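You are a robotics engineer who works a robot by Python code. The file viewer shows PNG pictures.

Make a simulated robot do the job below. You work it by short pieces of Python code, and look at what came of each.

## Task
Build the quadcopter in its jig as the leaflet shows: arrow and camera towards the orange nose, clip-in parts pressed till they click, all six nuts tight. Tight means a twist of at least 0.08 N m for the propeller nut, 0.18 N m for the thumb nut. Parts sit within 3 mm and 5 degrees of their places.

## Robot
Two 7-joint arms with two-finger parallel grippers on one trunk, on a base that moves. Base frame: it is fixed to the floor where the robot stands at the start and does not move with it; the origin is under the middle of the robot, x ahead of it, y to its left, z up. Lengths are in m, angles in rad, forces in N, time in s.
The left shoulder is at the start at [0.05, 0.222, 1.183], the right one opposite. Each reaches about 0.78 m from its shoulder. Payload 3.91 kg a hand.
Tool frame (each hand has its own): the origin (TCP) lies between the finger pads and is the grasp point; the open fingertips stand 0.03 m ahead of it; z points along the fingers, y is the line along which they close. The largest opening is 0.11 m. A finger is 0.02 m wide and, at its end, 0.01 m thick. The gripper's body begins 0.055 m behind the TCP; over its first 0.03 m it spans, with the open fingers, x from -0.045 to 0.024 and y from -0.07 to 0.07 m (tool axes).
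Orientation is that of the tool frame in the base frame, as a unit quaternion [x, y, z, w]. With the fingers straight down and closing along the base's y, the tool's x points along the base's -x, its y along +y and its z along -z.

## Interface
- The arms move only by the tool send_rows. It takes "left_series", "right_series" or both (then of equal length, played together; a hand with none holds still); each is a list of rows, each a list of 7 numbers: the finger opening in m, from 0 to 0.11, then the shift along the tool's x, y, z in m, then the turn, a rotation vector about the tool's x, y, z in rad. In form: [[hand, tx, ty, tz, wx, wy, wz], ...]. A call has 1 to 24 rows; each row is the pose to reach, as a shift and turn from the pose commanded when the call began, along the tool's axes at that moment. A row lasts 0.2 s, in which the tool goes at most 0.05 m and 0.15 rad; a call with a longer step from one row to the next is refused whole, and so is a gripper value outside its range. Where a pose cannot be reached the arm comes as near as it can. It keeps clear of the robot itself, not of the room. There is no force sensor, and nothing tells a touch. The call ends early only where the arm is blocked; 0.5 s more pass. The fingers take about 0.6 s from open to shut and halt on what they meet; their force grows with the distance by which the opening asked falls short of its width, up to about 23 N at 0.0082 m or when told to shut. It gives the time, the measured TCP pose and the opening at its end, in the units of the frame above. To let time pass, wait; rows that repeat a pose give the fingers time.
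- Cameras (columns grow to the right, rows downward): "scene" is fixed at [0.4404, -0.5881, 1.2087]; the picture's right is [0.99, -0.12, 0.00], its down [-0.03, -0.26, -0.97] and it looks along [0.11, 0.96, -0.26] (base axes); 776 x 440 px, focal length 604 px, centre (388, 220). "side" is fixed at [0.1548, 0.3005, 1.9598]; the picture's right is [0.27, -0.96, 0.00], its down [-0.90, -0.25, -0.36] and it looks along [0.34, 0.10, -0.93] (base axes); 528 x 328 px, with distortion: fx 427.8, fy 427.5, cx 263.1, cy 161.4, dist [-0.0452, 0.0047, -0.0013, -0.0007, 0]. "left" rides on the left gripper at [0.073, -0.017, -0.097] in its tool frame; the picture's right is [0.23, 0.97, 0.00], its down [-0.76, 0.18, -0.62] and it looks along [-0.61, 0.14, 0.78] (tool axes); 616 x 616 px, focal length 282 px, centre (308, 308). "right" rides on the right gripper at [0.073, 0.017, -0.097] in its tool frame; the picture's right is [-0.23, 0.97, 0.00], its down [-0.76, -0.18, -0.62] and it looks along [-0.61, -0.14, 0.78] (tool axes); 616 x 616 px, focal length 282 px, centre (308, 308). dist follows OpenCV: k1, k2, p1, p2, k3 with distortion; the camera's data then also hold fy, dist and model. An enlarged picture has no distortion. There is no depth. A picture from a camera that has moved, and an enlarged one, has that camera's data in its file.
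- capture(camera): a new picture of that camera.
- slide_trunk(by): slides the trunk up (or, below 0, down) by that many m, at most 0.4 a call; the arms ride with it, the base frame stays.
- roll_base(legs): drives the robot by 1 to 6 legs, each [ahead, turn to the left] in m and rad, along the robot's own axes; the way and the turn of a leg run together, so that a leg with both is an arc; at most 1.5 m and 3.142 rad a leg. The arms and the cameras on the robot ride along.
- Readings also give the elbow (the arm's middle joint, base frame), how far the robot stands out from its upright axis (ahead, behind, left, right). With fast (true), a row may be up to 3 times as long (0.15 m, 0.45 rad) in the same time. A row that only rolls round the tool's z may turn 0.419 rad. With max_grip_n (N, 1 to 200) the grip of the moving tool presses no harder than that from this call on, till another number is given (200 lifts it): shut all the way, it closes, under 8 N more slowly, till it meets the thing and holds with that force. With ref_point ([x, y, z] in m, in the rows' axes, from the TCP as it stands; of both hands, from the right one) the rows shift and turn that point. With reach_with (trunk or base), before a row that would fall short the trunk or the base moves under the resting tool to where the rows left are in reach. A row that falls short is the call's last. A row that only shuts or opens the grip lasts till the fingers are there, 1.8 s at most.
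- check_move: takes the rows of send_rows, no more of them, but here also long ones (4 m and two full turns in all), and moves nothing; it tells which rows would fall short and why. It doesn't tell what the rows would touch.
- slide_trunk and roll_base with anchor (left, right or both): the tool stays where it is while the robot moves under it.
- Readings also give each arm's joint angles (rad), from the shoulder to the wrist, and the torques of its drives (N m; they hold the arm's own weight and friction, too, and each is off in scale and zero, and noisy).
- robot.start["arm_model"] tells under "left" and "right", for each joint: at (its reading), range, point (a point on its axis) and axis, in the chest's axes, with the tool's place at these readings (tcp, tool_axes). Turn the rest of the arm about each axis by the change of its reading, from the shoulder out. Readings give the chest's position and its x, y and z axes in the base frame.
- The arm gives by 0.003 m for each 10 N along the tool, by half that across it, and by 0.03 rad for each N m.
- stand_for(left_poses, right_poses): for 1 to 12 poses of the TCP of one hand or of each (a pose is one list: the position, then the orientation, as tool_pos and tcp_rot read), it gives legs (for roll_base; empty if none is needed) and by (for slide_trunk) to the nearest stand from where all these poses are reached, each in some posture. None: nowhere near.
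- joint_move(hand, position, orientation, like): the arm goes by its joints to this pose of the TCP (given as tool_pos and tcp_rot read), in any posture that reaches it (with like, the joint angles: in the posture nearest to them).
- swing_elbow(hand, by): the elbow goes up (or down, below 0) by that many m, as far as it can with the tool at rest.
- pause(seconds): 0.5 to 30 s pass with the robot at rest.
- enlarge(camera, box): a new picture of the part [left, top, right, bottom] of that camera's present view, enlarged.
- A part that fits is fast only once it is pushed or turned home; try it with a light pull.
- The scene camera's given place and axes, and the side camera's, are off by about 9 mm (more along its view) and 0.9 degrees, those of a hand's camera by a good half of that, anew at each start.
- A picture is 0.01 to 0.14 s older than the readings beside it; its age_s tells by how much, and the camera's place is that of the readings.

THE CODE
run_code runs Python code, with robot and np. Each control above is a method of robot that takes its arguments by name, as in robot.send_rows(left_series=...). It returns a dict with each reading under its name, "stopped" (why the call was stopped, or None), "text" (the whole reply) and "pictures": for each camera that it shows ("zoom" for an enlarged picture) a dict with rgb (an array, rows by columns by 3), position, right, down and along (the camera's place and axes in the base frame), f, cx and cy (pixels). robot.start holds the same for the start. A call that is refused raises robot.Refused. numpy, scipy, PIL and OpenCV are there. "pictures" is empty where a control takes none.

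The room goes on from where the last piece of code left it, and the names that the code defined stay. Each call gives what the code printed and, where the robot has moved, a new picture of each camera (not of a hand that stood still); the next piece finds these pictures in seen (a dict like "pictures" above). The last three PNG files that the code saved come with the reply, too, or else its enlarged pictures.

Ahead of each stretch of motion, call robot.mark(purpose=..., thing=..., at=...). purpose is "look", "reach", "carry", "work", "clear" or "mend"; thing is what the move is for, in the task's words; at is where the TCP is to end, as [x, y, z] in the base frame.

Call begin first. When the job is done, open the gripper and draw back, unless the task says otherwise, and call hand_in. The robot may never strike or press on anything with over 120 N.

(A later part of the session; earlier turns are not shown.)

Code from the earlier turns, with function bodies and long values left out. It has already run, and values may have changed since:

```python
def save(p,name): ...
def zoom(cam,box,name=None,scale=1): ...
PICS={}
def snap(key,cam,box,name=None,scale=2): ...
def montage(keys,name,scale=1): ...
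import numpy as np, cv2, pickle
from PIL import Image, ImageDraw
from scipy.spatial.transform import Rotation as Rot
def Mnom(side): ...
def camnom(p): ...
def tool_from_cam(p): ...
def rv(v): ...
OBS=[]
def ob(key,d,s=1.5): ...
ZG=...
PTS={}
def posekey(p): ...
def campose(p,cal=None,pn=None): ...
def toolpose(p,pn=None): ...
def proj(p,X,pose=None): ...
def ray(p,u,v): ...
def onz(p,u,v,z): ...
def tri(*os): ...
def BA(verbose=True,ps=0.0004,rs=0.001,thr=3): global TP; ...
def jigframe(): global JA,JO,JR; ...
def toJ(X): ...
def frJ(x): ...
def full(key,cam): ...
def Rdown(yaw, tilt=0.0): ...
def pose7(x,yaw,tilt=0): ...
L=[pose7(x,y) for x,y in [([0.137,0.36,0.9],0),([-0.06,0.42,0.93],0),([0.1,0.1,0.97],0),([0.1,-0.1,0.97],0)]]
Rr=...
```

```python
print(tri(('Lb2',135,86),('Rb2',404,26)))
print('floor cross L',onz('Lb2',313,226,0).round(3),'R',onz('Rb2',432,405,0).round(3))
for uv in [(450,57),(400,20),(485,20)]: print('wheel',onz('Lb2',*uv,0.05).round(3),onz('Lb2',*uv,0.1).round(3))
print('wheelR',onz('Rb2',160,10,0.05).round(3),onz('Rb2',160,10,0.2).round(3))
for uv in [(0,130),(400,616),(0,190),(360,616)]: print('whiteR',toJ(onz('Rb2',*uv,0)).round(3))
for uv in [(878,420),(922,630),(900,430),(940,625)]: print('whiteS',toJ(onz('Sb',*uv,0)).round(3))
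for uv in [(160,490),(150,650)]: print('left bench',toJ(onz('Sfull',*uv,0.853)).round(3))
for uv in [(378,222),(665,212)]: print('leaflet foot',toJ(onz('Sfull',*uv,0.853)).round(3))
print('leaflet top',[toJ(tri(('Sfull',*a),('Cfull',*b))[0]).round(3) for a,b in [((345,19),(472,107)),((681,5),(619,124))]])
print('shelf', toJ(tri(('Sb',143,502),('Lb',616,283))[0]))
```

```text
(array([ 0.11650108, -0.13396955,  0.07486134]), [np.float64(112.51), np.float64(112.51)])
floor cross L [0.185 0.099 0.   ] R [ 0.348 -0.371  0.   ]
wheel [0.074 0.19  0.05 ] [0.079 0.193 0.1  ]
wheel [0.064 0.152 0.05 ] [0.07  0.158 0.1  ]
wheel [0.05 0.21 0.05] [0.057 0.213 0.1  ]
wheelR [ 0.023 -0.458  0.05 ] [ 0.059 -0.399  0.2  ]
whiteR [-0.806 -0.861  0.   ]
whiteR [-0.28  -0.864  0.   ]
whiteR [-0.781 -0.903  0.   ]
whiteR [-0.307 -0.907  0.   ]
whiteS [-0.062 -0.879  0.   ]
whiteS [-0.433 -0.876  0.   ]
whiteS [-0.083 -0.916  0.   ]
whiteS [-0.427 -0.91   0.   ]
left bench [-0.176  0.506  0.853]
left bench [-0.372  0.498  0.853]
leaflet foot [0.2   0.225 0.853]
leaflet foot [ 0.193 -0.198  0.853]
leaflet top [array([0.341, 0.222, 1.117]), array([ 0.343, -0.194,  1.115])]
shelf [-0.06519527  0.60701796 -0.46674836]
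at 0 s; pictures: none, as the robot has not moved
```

```python
def boxfor(cam,X,n=6,ref=None):
    p=full('tmp',cam) if ref is None else PICS[ref]
    R,t=campose(p); c=(np.asarray(X)-t)@R; x,y=c[0]/c[2],c[1]/c[2]
    if cam=='side':
        r2=x*x+y*y; k=1-0.0452*r2+0.0047*r2*r2; u,v=427.8*x*k+263.1,427.5*y*k+161.4
    else: u,v=p['f']*x+p['cx'],p['f']*y+p['cy']
    H,W=p['rgb'].shape[:2]; w,h=W/n/2,H/n/2
    u=min(max(u,w),W-w); v=min(max(v,h),H-h)
    return [u-w,v-h,u+w,v+h]
def look(key,cam,xj,n=6,name=None,scale=1):
    return snap(key,cam,boxfor(cam,frJ(xj),n),name,scale)
def ortho(key,cx,cy,z,half=0.04,N=600,step=0.01,marks=(),gain=1.0,grid=True):
    # top view in the jig frame: up = +X', left = +Y'
    p=PICS[key]; g=(np.arange(N)+.5-N/2)*2*half/N
    XX,YY=np.meshgrid(cx-g,cy-g,indexing='ij'); P=frJ(np.stack([XX,YY,np.full_like(XX,z)],-1))
    uv=(proj(p,P)/p['scale']-0.5).astype(np.float32)
    im=cv2.remap(np.asarray(p['rgb']).astype(np.uint8),uv[...,0],uv[...,1],cv2.INTER_CUBIC)
    if gain!=1: im=(255*(im/255.)**(1/gain)).astype(np.uint8)
    im=Image.fromarray(im); d=ImageDraw.Draw(im); s=N/2/half
    f=lambda x,y:(N/2-(y-cy)*s-.5,N/2-(x-cx)*s-.5)
    if grid:
        xs=np.arange(np.ceil((cx-half)/step),(cx+half)/step)*step; ys=np.arange(np.ceil((cy-half)/step),(cy+half)/step)*step
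        for x in xs:
            d.text((2,f(x,0)[1]-5),'%d'%round(x*1000),fill=(255,255,0))
            for y in ys: u,v=f(x,y); d.line([u-2,v,u+2,v],fill=(0,255,255)); d.line([u,v-2,u,v+2],fill=(0,255,255))
        for y in ys: d.text((f(0,y)[0]-10,N-12),'%d'%round(y*1000),fill=(255,255,0))
    for m in marks:
        m=np.asarray(m,float)
        if m.ndim==1: u,v=f(*m[:2]); r=m[2]*s; d.ellipse([u-r,v-r,u+r,v+r],outline=(255,0,255))
        else: d.line([f(*q[:2]) for q in m],fill=(255,0,255))
    d.text((30,2),key+' z=%.4f'%z,fill=(255,255,255))
    return im
def hcat(ims,name):
    W=sum(i.width for i in ims); H=max(i.height for i in ims); o=Image.new('RGB',(W,H)); x=0
    for i in ims: o.paste(i,(x,0)); x+=i.width
    o.save(name)
look('S1','side',[0.14,-0.34,0.87],5,'a.png',2.5)
look('C1','scene',[0.14,-0.32,0.885],6,'b.png',2)
look('R1','right',[0.14,-0.34,0.87],6,'c.png',2)
```

```text
at 0 s; pictures: a.png, b.png, c.png
```

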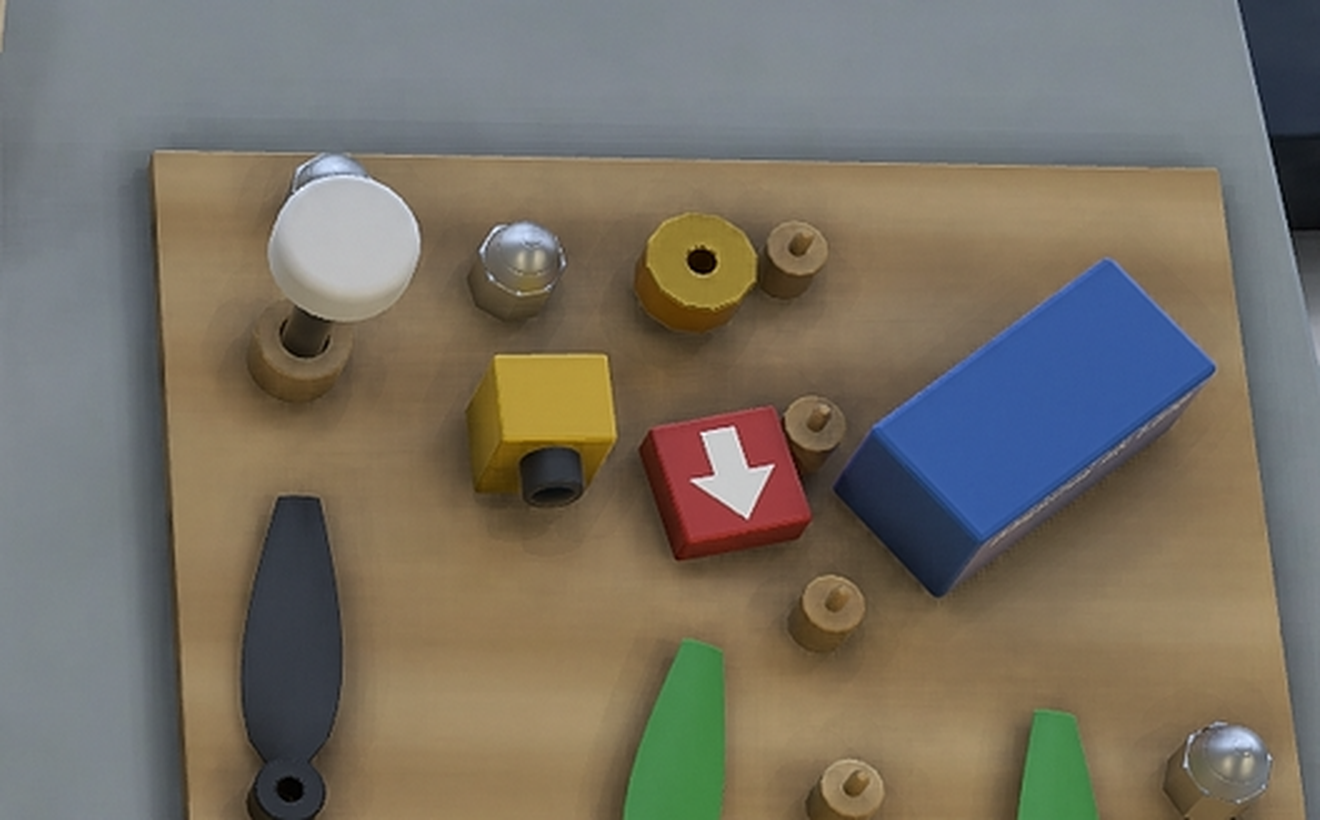

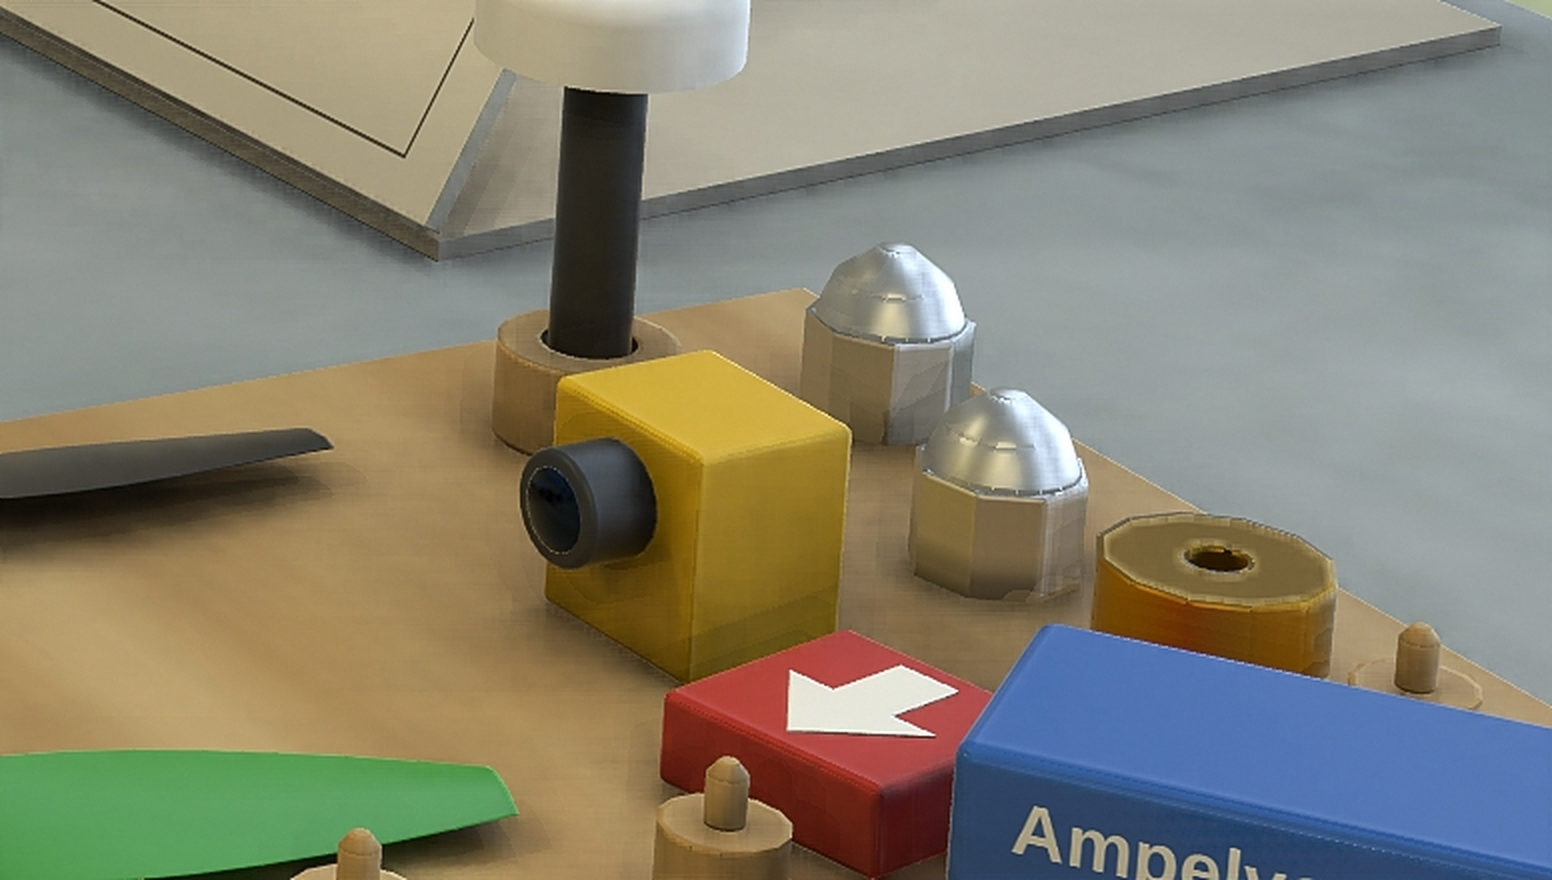

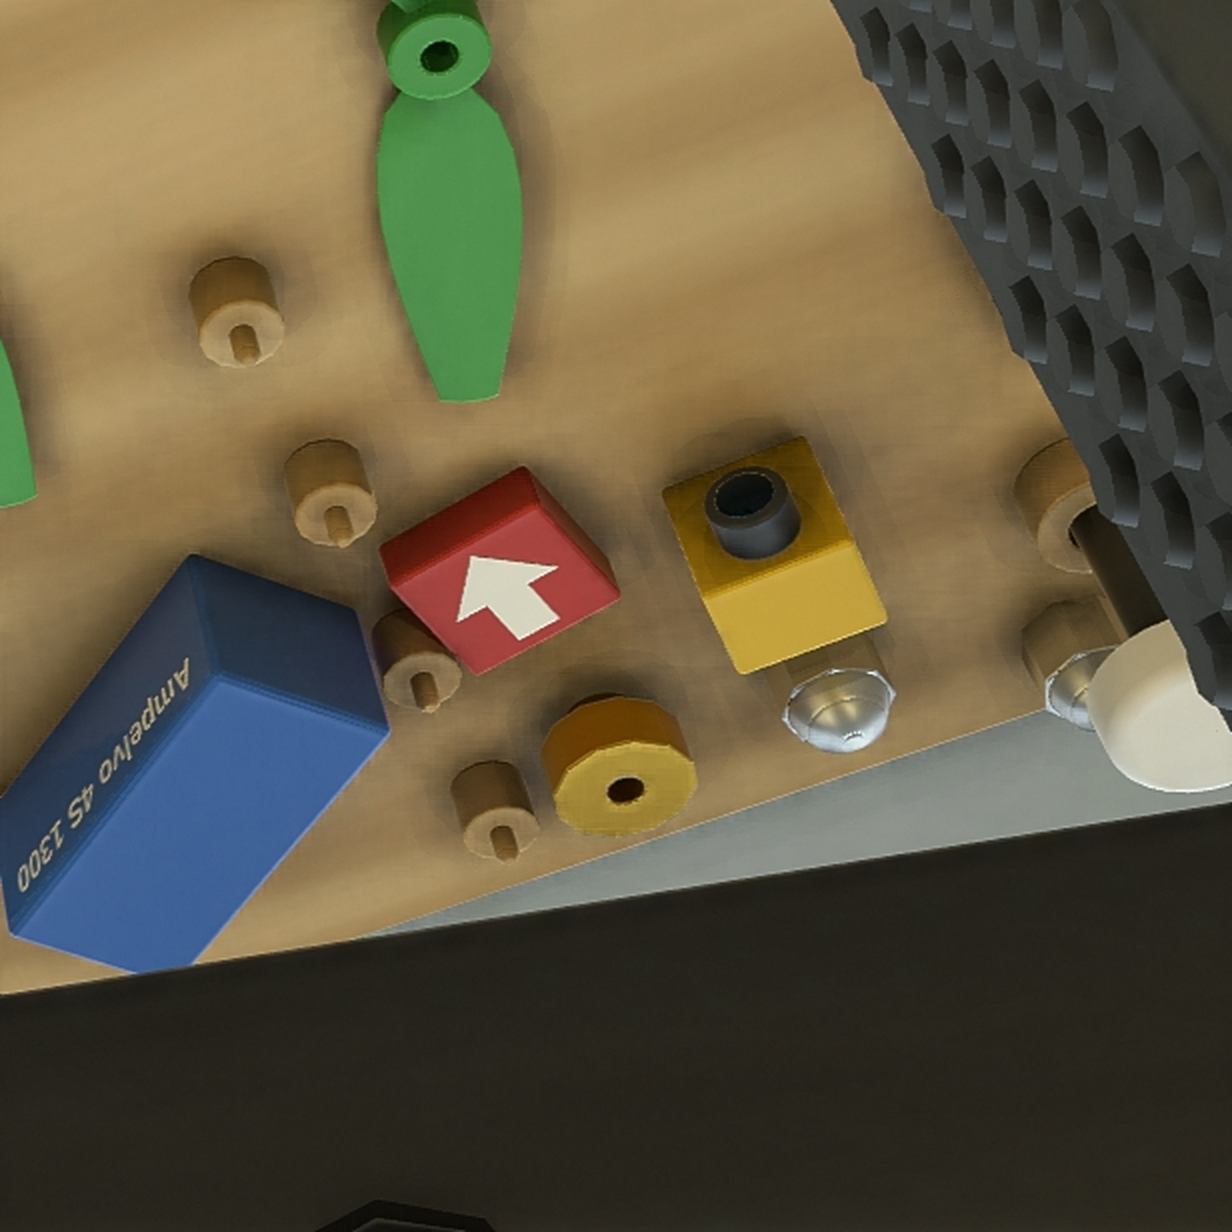

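```python
def T(name,*os):
    X,e=tri(*os); print(name,(toJ(X)*1000).round(1),[float(x) for x in e]); return toJ(X)
T('fc nl',('S1',687,543),('C1',665,697),('R1',538,503));T('fc fl',('S1',651,428),('C1',850,630),('R1',620,596))
T('fc nr',('S1',811,519),('C1',883,785),('R1',394,586));T('fc fr',('S1',774,407),('R1',478,675))
T('fc bnl',('C1',661,780),('R1',525,466));T('fc bnr',('C1',875,878),('R1',380,548))
T('cam nl',('S1',501,441),('C1',558,380),('R1',853,540));T('cam fl',('S1',495,354),('C1',710,350),('R1',888,623))
T('cam fr',('S1',608,354),('C1',851,430),('R1',742,674));T('cam nr',('S1',617,441),('C1',702,463),('R1',705,593))
T('cam bnl',('C1',545,597),('R1',804,436));T('cam bnr',('C1',688,683),('R1',662,491))
T('lens',('C1',553,510),('R1',745,492),('S1',553,494))
T('bat a',('S1',875,427),('C0c',808,417),('R1',390,730));T('bat b',('S1',1110,258),('C0c',1198,497))
T('bat c',('S1',1217,369),('C0c',1170,567),('R1',12,935));T('bat d',('S1',981,541),('C0c',762,482),('R1',216,679));T('bat d0',('S1',940,598),('C0c',750,624),('R1',193,554))
T('N2',('C1',1005,394),('R1',853,738));T('N1',('C1',896,247),('S1',335,163));T('ant',('S1',346,243),('C0c',582,70))
T('T2',('C1',1218,558),('R1',625,790),('S1',702,260))
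T('N3',('C0c',756,702),('R0a',349,1008));
look('C2','scene',[-0.08,-0.27,0.875],5,'a.png',1.5)
look('C3','scene',[-0.1,-0.44,0.875],6,'b.png',1.5)
look('C4','scene',[0.135,0.36,0.88],6,'c.png',2)
```

```text
fc nl [ 107.2 -341.7  869.9] [0.32, 0.34, 0.53]
fc fl [ 135.9 -338.   870.1] [0.32, 0.09, 0.38]
fc nr [ 111.5 -370.2  870.7] [0.53, 0.31, 0.59]
fc fr [ 138.4 -365.8  872.3] [0.39, 0.39]
fc bnl [ 107.9 -341.4  859.8] [0.35, 0.35]
fc bnr [ 112.1 -370.2  860. ] [0.24, 0.24]
cam nl [ 126.8 -298.6  886.8] [0.18, 0.2, 0.35]
cam fl [ 147.9 -299.9  887.3] [0.35, 0.45, 0.41]
cam fr [ 146.4 -325.   887.2] [0.59, 0.41, 0.53]
cam nr [ 125.6 -324.   886.6] [0.61, 0.29, 0.75]
cam bnl [ 127.1 -298.6  860. ] [0.29, 0.29]
cam bnr [ 126.5 -323.6  859.8] [0.1, 0.1]
lens [ 117.  -310.8  877.5] [0.26, 0.35, 0.53]
bat a [ 123.3 -380.2  890.7] [0.7, 0.28, 0.53]
bat b [ 162.4 -440.7  891.1] [0.04, 0.04]
bat c [ 134.3 -459.1  891.1] [0.82, 0.57, 0.83]
bat d [  94.4 -399.3  891.2] [0.08, 0.63, 0.66]
bat d0 [  94.2 -399.   861.3] [0.8, 0.44, 0.87]
N2 [ 179.1 -314.1  881.1] [0.05, 0.05]
N1 [ 201.  -272.4  880.9] [0.72, 0.72]
ant [ 161.9 -262.   919.5] [0.92, 0.92]
T2 [ 173.8 -353.6  877.6] [0.24, 0.27, 0.35]
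N3 [  46.6 -450.8  881. ] [0.16, 0.16]
at 0 s; pictures: a.png, b.png, c.png
```

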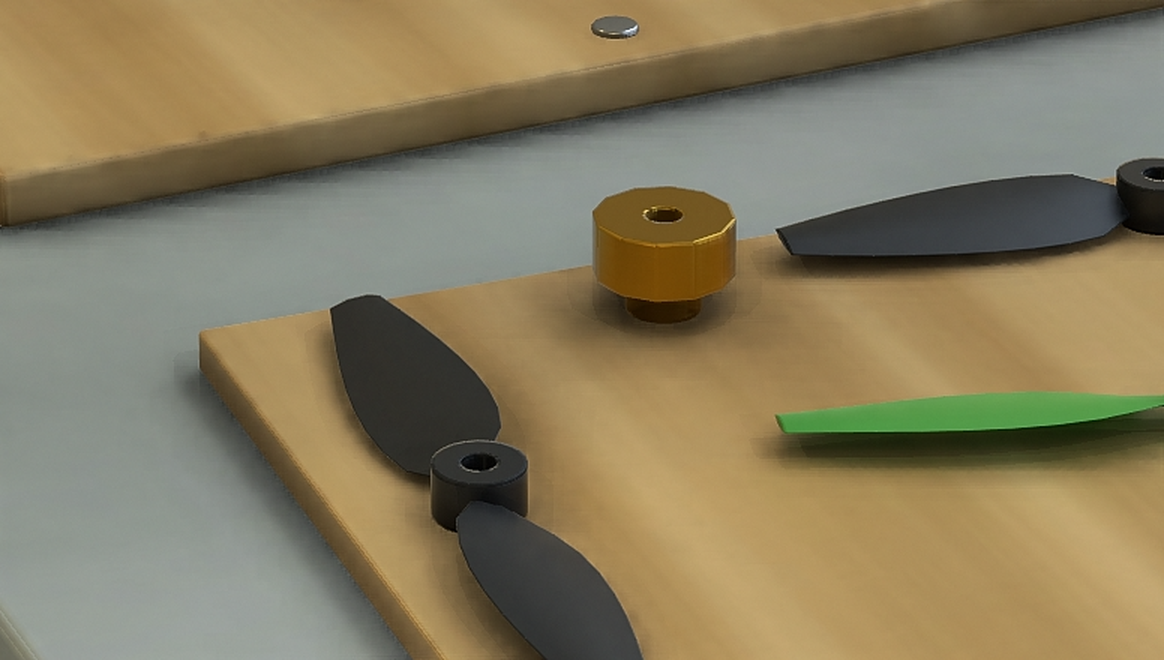

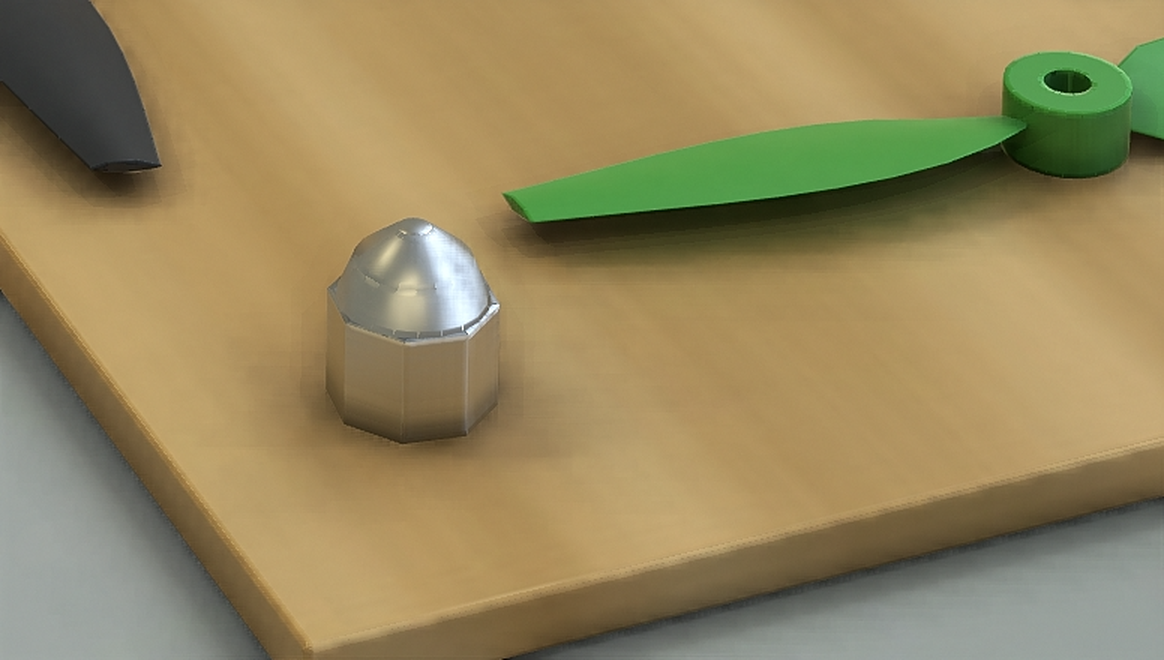

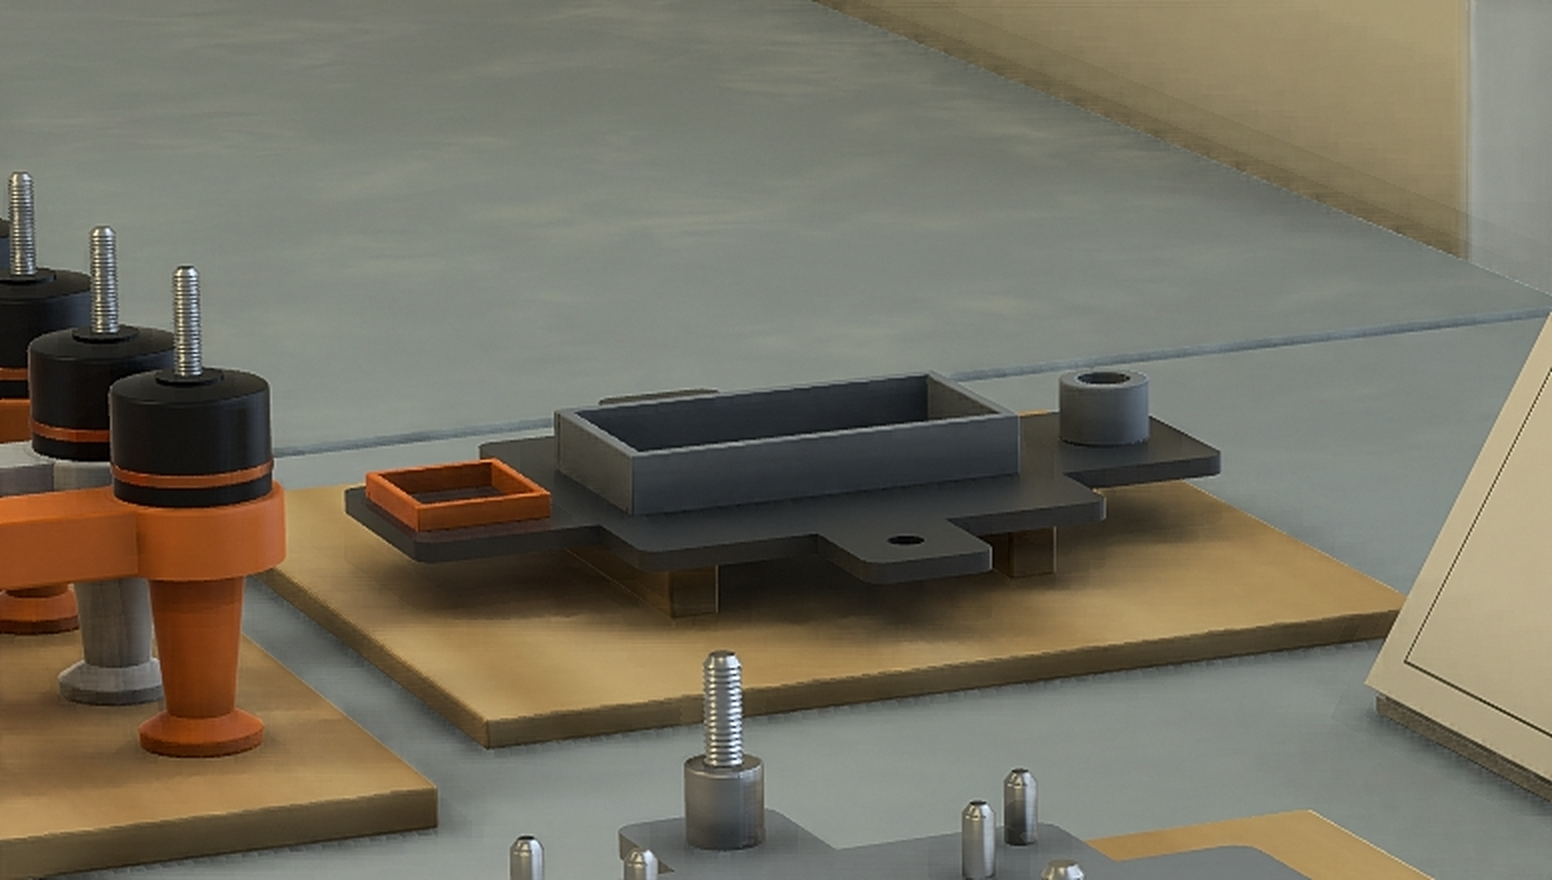

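```python
def zat(key,u,v,xy):
    t,d=ray(key,u,v); t=toJ(t); d=d@JR; s=(np.asarray(xy[:2])-t[:2])@d[:2]/(d[:2]@d[:2]); return t+s*d
def Z(name,key,u,v,xy): print(name,(zat(key,u,v,xy)*1000).round(1))
def OZ(name,key,u,v,z): X=toJ(onz(key,u,v,z)); print(name,(X*1000).round(1)); return X
PJ=lambda n:toJ(PTS[n])
Z('plate top','C0a',705,545,PJ('pFRo'));Z('spacer top','C0a',1024,469,PJ('stR'));Z('spacer bot','C0a',1024,547,PJ('stR'))
Z('motor top','C4',189,376,PJ('shA0'));Z('shaft top','C4',186,268,PJ('shA0'));Z('motor bot','C4',193,494,PJ('shA0'));Z('mount bot','C4',196,566,PJ('shA0'));Z('foot','C4',202,745,PJ('shA0'))
k='C4';mm=lambda k,px,X:px/PICS[k]['scale']/PICS[k]['f']*((frJ(X)-campose(PICS[k])[1])@campose(PICS[k])[0][:,2])*1000
print('motor d',mm(k,161,PJ('shA0')),'shaft d',mm(k,27,PJ('shA0')),'stud d',mm('C0a',40,PJ('stR')),'pin d',mm('C0a',35,PJ('pFRo')),'sock',mm(k,89,PJ('tsock')),mm(k,52,PJ('tsock')),'tp hole',mm(k,37,PJ('tpR')),'arm hole',mm('C0b',23,PJ('hA0a')))
T('fr nr',('C0a',789,462),('L0a',558,659),('S0a',542,309));T('fr nl',('C0a',696,400),('L0a',704,651),('S0a',460,313));T('fr fl',('C0a',915,371),('L0a',704,753),('S0a',457,236))
T('bay nr',('C4',632,458),('L0b',453,1050),('S0b',527,207));T('bay nl',('C4',555,411),('L0b',638,1041),('S0b',453,209));T('bay fl',('C4',934,371),('S0b',464,89));T('bay fr',('C4',1019,413),('S0b',534,88))
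T('cf nr',('C4',416,506),('L0b',486,980),('S0b',514,276))
T('cf nl',('C4',366,473),('S0b',461,277));T('cf fl',('C4',500,459),('S0b',464,236));T('cf fr',('C4',551,493),('S0b',517,234))
OZ('tp corner','C4',1105,503,0.8739);Z('tp under','C4',1105,520,toJ(onz('C4',1105,503,0.8739)))
OZ('T1','C2',663,214,0.8775);T('T1',('C2',663,214),('S0c',357,468));T('N4',('C3',415,226),('R0a',143,571))
look('S2','side',[0.137,0.36,0.875],5); look('S3','side',[0,0,0.9],5); look('S4','side',[-0.07,0.345,0.9],4)
hcat([ortho('S2',0.137,0.36,0.8739,0.09,700,gain=1.5),ortho('S3',0,0,0.8985,0.09,700)],'a.png')
hcat([ortho('S4',-0.06,0.345,0.906,0.1,700),ortho('S1',0.15,-0.34,0.87,0.1,700)],'b.png')
```

```text
plate top [-39.2 -39.1 897.8]
spacer top [  0.1 -59.7 909.1]
spacer bot [ -0.  -59.6 897.8]
motor top [-11.6 272.7 926.1]
shaft top [-11.5 272.6 945.3]
motor bot [-11.7 272.7 905. ]
mount bot [-11.7 272.7 892.1]
foot [-11.9 272.8 859.5]
motor d 27.859713611073424 shaft d 4.672125885086848 stud d 5.491597817683319 pin d 4.836154487838543 sock 17.579435684125244 10.271130961511377 tp hole 6.9200597491549996 arm hole 5.862576962654402
fr nr [-17.4 -17.2 900. ] [0.53, 0.61, 0.15]
fr nl [-17.2  17.3 899.9] [0.23, 0.36, 0.23]
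fr fl [ 17.7  16.7 899.9] [0.22, 0.35, 0.38]
bay nr [ 96.1 336.8 886.8] [1.03, 1.43, 0.73]
bay nl [ 97.8 380.6 886.1] [0.77, 0.94, 0.25]
bay fl [177.7 378.8 885.6] [0.49, 0.49]
bay fr [176.  335.4 886.3] [0.2, 0.2]
cf nr [ 56.8 336.6 886.7] [6.98, 12.18, 7.13]
cf nl [ 56.3 375.8 878.7] [0.15, 0.15]
cf fl [ 83.3 375.5 878.4] [0.45, 0.45]
cf fr [ 82.  343.5 879.1] [0.1, 0.1]
tp corner [180.9 307.7 873.9]
tp under [180.9 307.7 870.6]
T1 [ -48.2 -238.3  877.5]
T1 [ -48.6 -239.5  878.1] [0.12, 0.12]
N4 [-110.1 -420.7  881.3] [0.6, 0.6]
at 0 s; pictures: a.png, b.png
```

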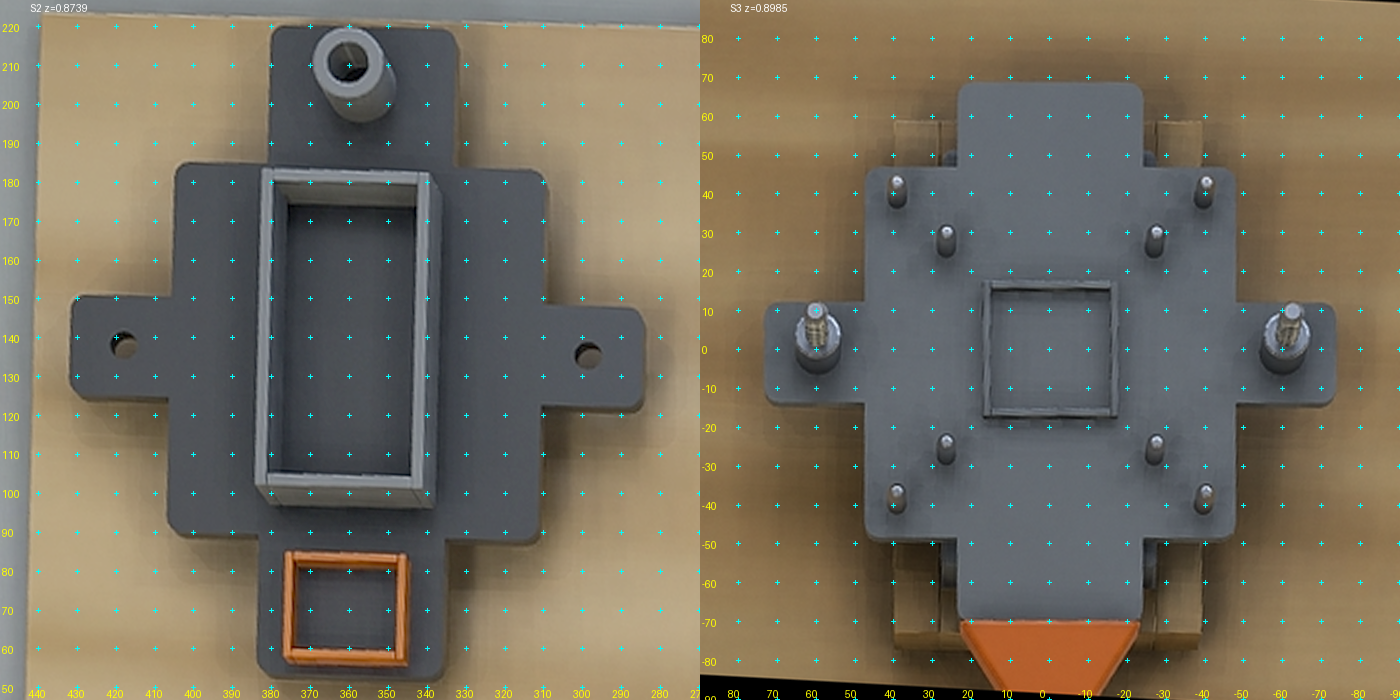

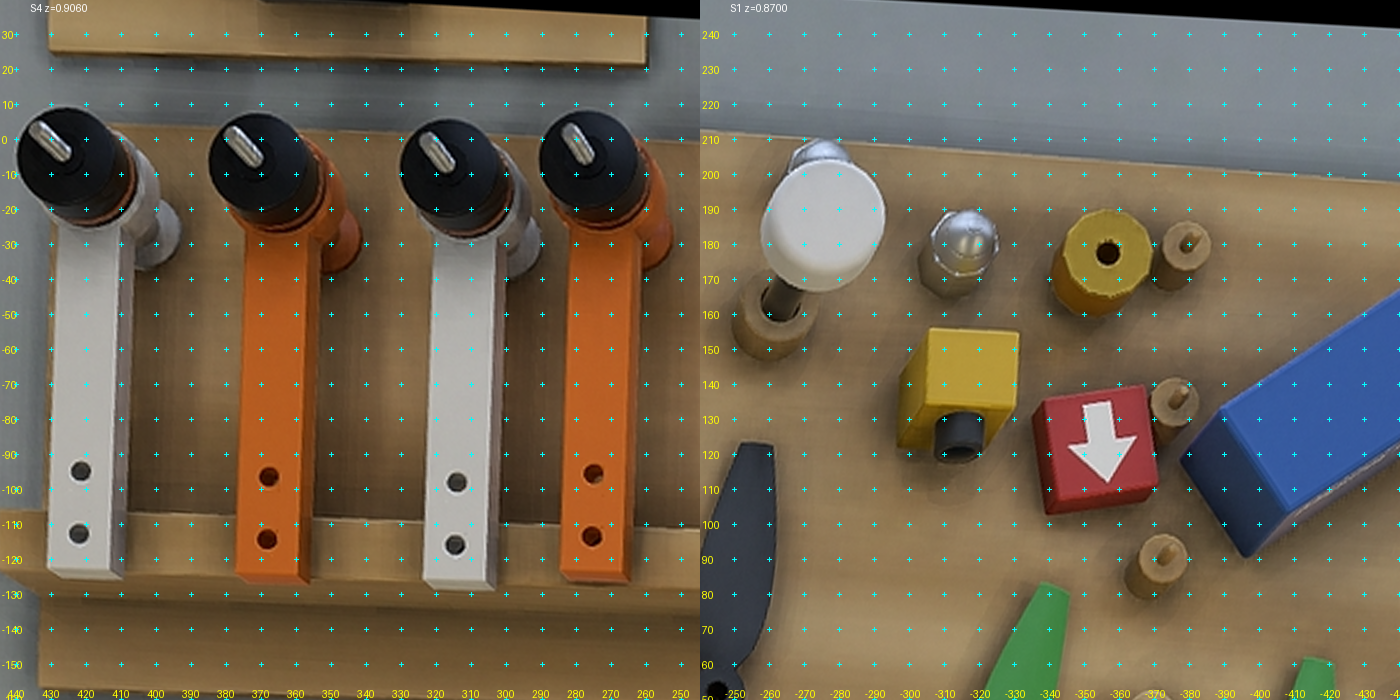

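```python
def base_j(r):
    x,y,h=r['robot x, y, heading']; p=toJ([x,y,0]); return p[0],p[1],h-JA
x0,y0,h0=base_j(robot.start)
x0,y0=toJ([0,0,0])[:2]; h0=-JA
tx,ty,th=-0.48,0.02,np.radians(4)
a=np.arctan2(ty-y0,tx-x0); d=np.hypot(tx-x0,ty-y0)
legs=[[0,float(a-h0)],[float(d),0],[0,float(th-a)]]; print(legs)
robot.mark(purpose='reach',thing='the jig and its parts',at=[float(v) for v in frJ([-0.078,0.054,1.2])])
r=robot.roll_base(legs=legs); print(r['text']); print(base_j(r))
```

```text
[[0, 1.3238416969073672], [0.26796202196778857, 0], [0, -0.9220347373563215]]
time_s: 7.6
left_tool_pos: [0.2252, 0.6284, 1.1253]
left_tcp_rot: [-0.181, 0.983, -0.001, 0.0]
left_opening: 0.1099
left_joint angles: [-0.017, 1.97, 0.41, 2.311, -1.018, 1.567, -2.314]
left_joint torques: [5.68, 7.01, 3.75, -2.75, 0.1, 0.05, -0.03]
left_elbow: [-0.0428, 0.7411, 1.3082]
right_tool_pos: [0.4429, 0.4066, 1.2013]
right_tcp_rot: [-0.182, 0.983, 0.0, 0.001]
right_opening: 0.1098
right_joint angles: [1.937, 0.173, -1.346, 1.426, -1.236, 1.892, -1.792]
right_joint torques: [11.85, 1.23, 5.02, -1.86, 0.07, 0.12, 0.0]
right_elbow: [0.4633, 0.1361, 1.296]
trunk travel left (down, up): [-0.425, 0.057]
robot x, y, heading: [0.0676, 0.2542, 0.367]
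stands out: [0.448, 0.293, 0.566, 0.317]
chest position: [0.068, 0.2558, 1.1823]
chest axes: [[0.9339, 0.3575, 0.0001], [-0.3575, 0.9339, -0.0002], [-0.0001, 0.0002, 1.0]]
(np.float64(-0.47985411057967337), np.float64(0.01399195788986347), np.float64(0.035006210528727544))
at 8 s; pictures: scene, right, left, side
```

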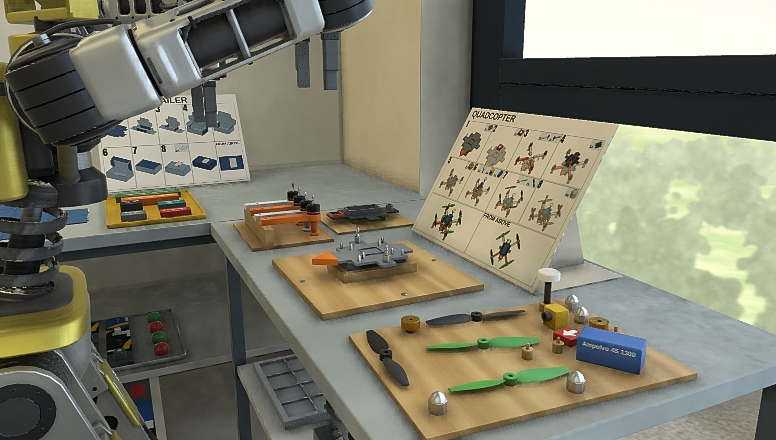

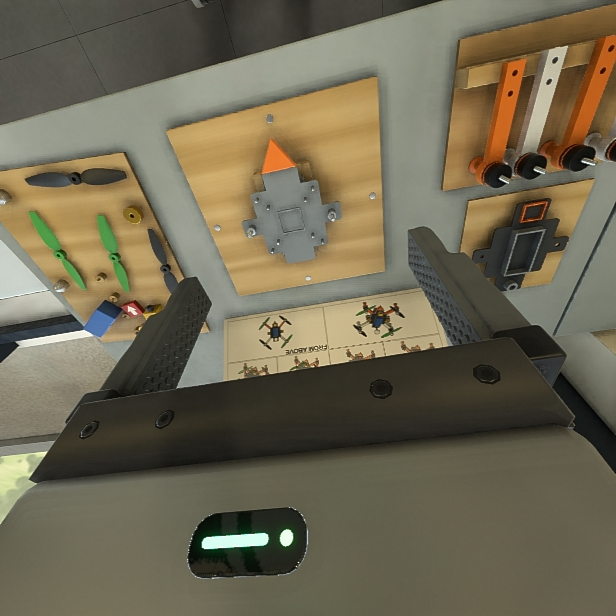

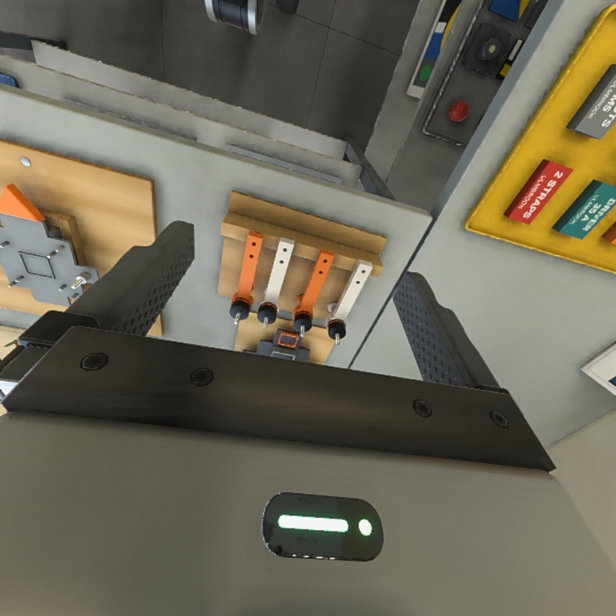

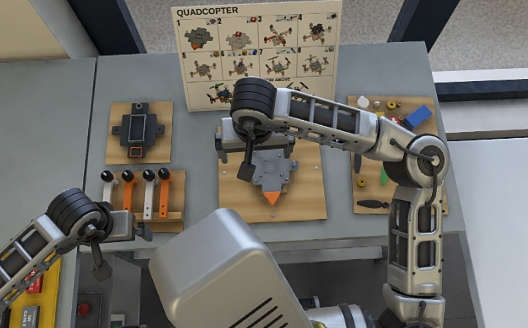

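```python
from scipy import ndimage as ndi
from scipy.optimize import minimize
full('Cfull1','scene')
for uv in [(88,300),(88,335),(105,190),(150,438)]:
    t,d=ray('Cfull1',*uv); t=toJ(t); d=d@JR
    print(uv,[(t+d*(y-t[1])/d[1]).round(3).tolist() for y in (-0.12,0.014,0.1)])
def patch(key,c,half,N):
    p=PICS[key]; g=(np.arange(N)+.5-N/2)*2*half/N
    XX,YY=np.meshgrid(c[0]-g,c[1]-g,indexing='ij'); P=frJ(np.stack([XX,YY,np.full_like(XX,c[2])],-1))
    uv=(proj(p,P)/p['scale']-0.5).astype(np.float32)
    return cv2.remap(np.asarray(p['rgb']).astype(np.uint8),uv[...,0],uv[...,1],cv2.INTER_CUBIC)
def circ(key,c,r0,search=0.003,dr=0.0003,N=160,label='',sign=0):
    # fit a horizontal circle near c (jig frame); returns centre, radius, picture
    half=r0+search+0.001; im=patch(key,c,half,N); s=N/2/half
    f=np.log(im.astype(float)+25); sg=max(1.0,0.00012*s)
    gy=np.stack([ndi.gaussian_filter(f[...,i],sg,order=(1,0)) for i in range(3)],-1); gx=np.stack([ndi.gaussian_filter(f[...,i],sg,order=(0,1)) for i in range(3)],-1)
    th=np.linspace(0,2*np.pi,72,endpoint=False); co,si=np.cos(th),np.sin(th)
    def sc(U,V,R):
        u=(np.asarray(U)[...,None]+R*co); v=(np.asarray(V)[...,None]+R*si); sh=u.shape
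        u=u.reshape(-1,72).astype(np.float32); v=v.reshape(-1,72).astype(np.float32)
        a=np.stack([ndi.map_coordinates(gx[...,i],[v,u],order=1) for i in range(3)],-1); b=np.stack([ndi.map_coordinates(gy[...,i],[v,u],order=1) for i in range(3)],-1)
        rad=a*co[:,None]+b*si[:,None]; tan=-a*si[:,None]+b*co[:,None]
        m=np.linalg.norm(rad,axis=-1) if sign==0 else np.maximum(sign*rad.mean(-1),0)*1.7
        return np.sqrt(np.maximum(m-0.5*np.linalg.norm(tan,axis=-1),0)+1e-4).mean(-1).reshape(sh[:-1])
    g=np.arange(-search*s,search*s+1,1.5)+N/2-.5; U,V=np.meshgrid(g,g); S=sc(U,V,r0*s); i=np.unravel_index(S.argmax(),S.shape)
    o=minimize(lambda x:-float(sc(x[0],x[1],x[2]))+10*max(0,abs(x[2]/s-r0)-dr)*s,[U[i],V[i],r0*s],method='Nelder-Mead',options=dict(initial_simplex=np.array([U[i],V[i],r0*s])+np.r_[np.zeros((1,3)),np.eye(3)]))
    u,v,R=o.x; cc=np.array([c[0]-(v+.5-N/2)/s,c[1]-(u+.5-N/2)/s,c[2]])
    I=Image.fromarray((255*(im/255.)**0.75).astype(np.uint8)); d=ImageDraw.Draw(I)
    for a in th[::3]: d.point((u+R*np.cos(a),v+R*np.sin(a)),fill=(255,0,255)); d.point((u+R*np.cos(a)+1,v+R*np.sin(a)),fill=(255,0,255))
    d.text((1,0),label or key,fill=(0,255,255)); return cc,R/s,I
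def grid(ims,name,cols=8):
    w=max(i.width for i in ims);h=max(i.height for i in ims); rows=(len(ims)+cols-1)//cols; o=Image.new('RGB',(w*min(cols,len(ims)),h*rows))
    for k,i in enumerate(ims): o.paste(i,(k%cols*w,k//cols*h))
    o.save(name)
RAD=lambda n:0.00295 if n[:2]=='hA' else 0.0027 if n[:3]=='hub' else 0.0029 if n[0]=='T' else 0.00345 if n[:2]=='tp' else 0.0051 if n=='tsock' else 0.0044
PTS['scL']=frJ([0,0.1241,0.8651]); PTS['T1']=frJ([-0.0486,-0.2395,0.8777])
def inview(key,X,m=25):
    p=PICS[key]; uv=proj(p,X)/p['scale']; H,W=p['rgb'].shape[:2]; return m<uv[0]<W-m and m<uv[1]<H-m
def auto(tag,cam,names,search=0.003):
    out=[];keys=[]; full('tmp',cam)
    for n in names:
        k=next((k for k in keys if inview(k,PTS[n],60 if cam!='side' else 35)),None)
        if k is None:
            k='%s_%d'%(tag,len(keys)); snap(k,cam,boxfor(cam,PTS[n],6,'tmp'),None,1); keys.append(k)
        c,R,I=circ(k,toJ(PTS[n]),RAD(n),search,label=tag+' '+n); out.append((k,n,proj(k,frJ(c)),R,I,c-toJ(PTS[n])))
    return out
HA=['hA%d%s'%(i,s) for i in range(4) for s in 'ab']
A1=auto('R2','right',['scN','scF','scL','scR','hubK2','hubG1','hubG2','hubK1','T1','tpL','tpR']+HA[:4])+auto('L2','left',HA+['scN'])
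grid([a[4] for a in A1],'a.png')
for a in A1: print(a[0],a[1],round(a[3]*1000,2),(a[5][:2]*1000).round(2))
```

```text
(88, 300) [[-0.432, -0.12, 0.931], [-0.439, 0.014, 0.883], [-0.443, 0.1, 0.853]]
(88, 335) [[-0.437, -0.12, 0.885], [-0.445, 0.014, 0.83], [-0.45, 0.1, 0.794]]
(105, 190) [[-0.398, -0.12, 1.065], [-0.399, 0.014, 1.04], [-0.399, 0.1, 1.025]]
(150, 438) [[-0.381, -0.12, 0.723], [-0.379, 0.014, 0.64], [-0.378, 0.1, 0.586]]
R2_0 scN 4.42 [-0.1   1.05]
R2_1 scF 4.42 [0.28 1.32]
R2_2 scL 4.45 [0.24 1.  ]
R2_3 scR 4.47 [0.53 1.47]
R2_4 hubK2 2.87 [0.44 2.05]
R2_5 hubG1 2.83 [0.53 2.2 ]
R2_6 hubG2 2.83 [0.57 2.19]
R2_7 hubK1 2.81 [0.25 2.17]
R2_8 T1 3.2 [0.66 2.32]
R2_9 tpL 3.5 [-1.12 -0.04]
R2_10 tpR 3.48 [-0.33  0.43]
R2_11 hA0a 2.83 [-0.04  0.44]
R2_11 hA0b 2.83 [-0.08  0.34]
R2_11 hA1a 2.82 [-0.13  0.24]
R2_11 hA1b 2.82 [0.14 0.39]
L2_0 hA0a 2.78 [-0.82  2.74]
L2_0 hA0b 2.77 [-0.9   2.67]
L2_0 hA1a 2.75 [-0.89  2.44]
L2_0 hA1b 2.75 [-0.68  2.64]
L2_1 hA2a 2.78 [-0.87  2.24]
L2_1 hA2b 2.76 [-0.8   2.37]
L2_1 hA3a 2.75 [-0.78  2.35]
L2_1 hA3b 2.74 [-0.8  2.1]
L2_2 scN 4.67 [-0.69  3.68]
at 8 s; pictures: a.png
```

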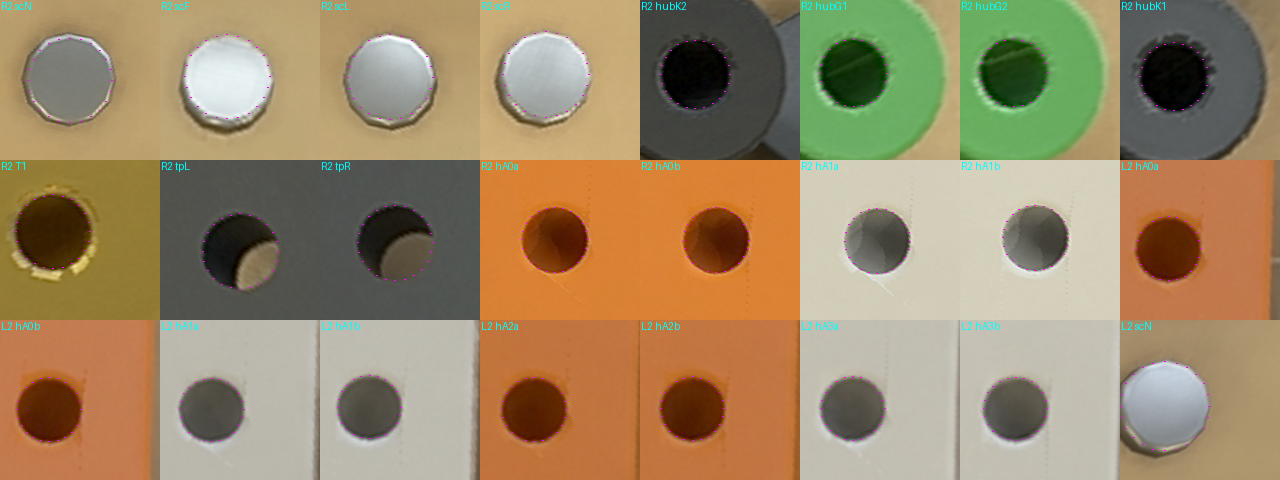

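```python
def addobs(A,s=0.7):
    for a in A: OBS.append((a[0],a[1],float(a[2][0]),float(a[2][1]),s))
addobs(A1)
ob('S0a',{}) ; ob('C2',dict(T1=(663,214),scR=(615,26),hubK2=(479,462))); ob('S0c',dict(T1=(357,468))) if not any(o[0]=='S0c' and o[1]=='T1' for o in OBS) else None
ob('C3',dict(hubG2=(1067,81))); ob('C1',dict(T2=(1218,558))); ob('R1',dict(T2=(625,790),hubG1=(439,56))); ob('C4',dict(tpR=(905,540),tsock=(1104,378)))
ZG['T']=lambda n:n in('T1','T2')
BA(ps=0.0008,rs=0.0012); print(jigframe().round(4),JO,np.degrees(JA),PJ('scF'),PJ('stL'))
robot.mark(purpose='reach',thing='the jig and its parts',at=[float(v) for v in frJ([0.007,0.04,1.2])])
r=robot.roll_base(legs=[[0.085,0.03]]); print(r['text']); print(base_j(r))
```

```text
chi2 75.4 236 TP [ 0.0098  0.0007 -0.    ]
scene [ 7.9 -0.6 -1.3  9.8 -8.9  3. ] [1.1 1.3 2.1 1.  1.1 1. ]
side [-6.4  2.2  9.5 -5.9 -5.6 -4.5] [2.4 3.1 1.9 2.9 2.1 1.1]
left [  2.5   0.3  -4.2 -11.3   3.5  -8.7] [0.3 0.6 0.9 1.7 1.5 1. ]
right [ 4.4 -2.1 -4.1 -7.2 -4.4  6.1] [0.3 0.6 0.9 1.5 1.4 1. ]
left (np.float64(0.1617), np.float64(0.5884), np.float64(1.2231)) [ 0.33 -0.48  0.   -0.3  -0.14 -0.19]
left (np.float64(0.2055), np.float64(0.2756), np.float64(1.2236)) [-0.21  0.52 -0.93 -0.06 -0.24  0.93]
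right (np.float64(0.3311), np.float64(0.0246), np.float64(1.2973)) [-0.33 -0.11  0.32 -0.2  -0.25 -0.46]
right (np.float64(0.3696), np.float64(0.397), np.float64(1.2978)) [ 0.14  0.01  0.56  0.15  0.01 -0.09]
[('R0f2', 'tool', [-0.3, -3.7])]
pt sd [0.86 0.84 1.27]
[0.0379 0.0559 0.0379 0.0556 0.0377 0.0557 0.0379 0.0559 0.0599 0.0599] [0.52693386 0.39829018 0.        ] 19.05062717220648 [ 0.12503361 -0.00009499  0.8633179 ] [0.00007746 0.05987755 0.92497738]
time_s: 10.2
left_tool_pos: [0.2402, 0.6361, 1.1252]
left_tcp_rot: [-0.185, 0.983, 0.0, 0.0]
left_opening: 0.1099
left_joint angles: [-0.017, 1.97, 0.41, 2.311, -1.018, 1.567, -2.314]
left_joint torques: [5.11, 7.29, 4.09, -2.74, 0.1, 0.03, -0.02]
left_elbow: [-0.0273, 0.7472, 1.3072]
right_tool_pos: [0.4607, 0.4154, 1.2]
right_tcp_rot: [-0.185, 0.983, -0.001, -0.001]
right_opening: 0.1098
right_joint angles: [1.937, 0.173, -1.346, 1.426, -1.236, 1.892, -1.792]
right_joint torques: [11.76, 1.56, 5.01, -1.32, 0.0, 0.05, 0.01]
right_elbow: [0.4822, 0.1423, 1.2935]
trunk travel left (down, up): [-0.425, 0.057]
robot x, y, heading: [0.0842, 0.2598, 0.372]
stands out: [0.448, 0.293, 0.566, 0.318]
chest position: [0.0864, 0.2629, 1.1829]
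chest axes: [[0.9318, 0.363, 0.0], [-0.363, 0.9318, 0.0], [0.0, 0.0, 1.0]]
stopped in leg 1: the robot was blocked (the scanner: something stands in the base's way); the commanded pose is now the measured one
(np.float64(-0.46368923950865004), np.float64(0.01360473572425139), np.float64(0.039503831275100154))
at 10 s; pictures: scene, right, left, side
```

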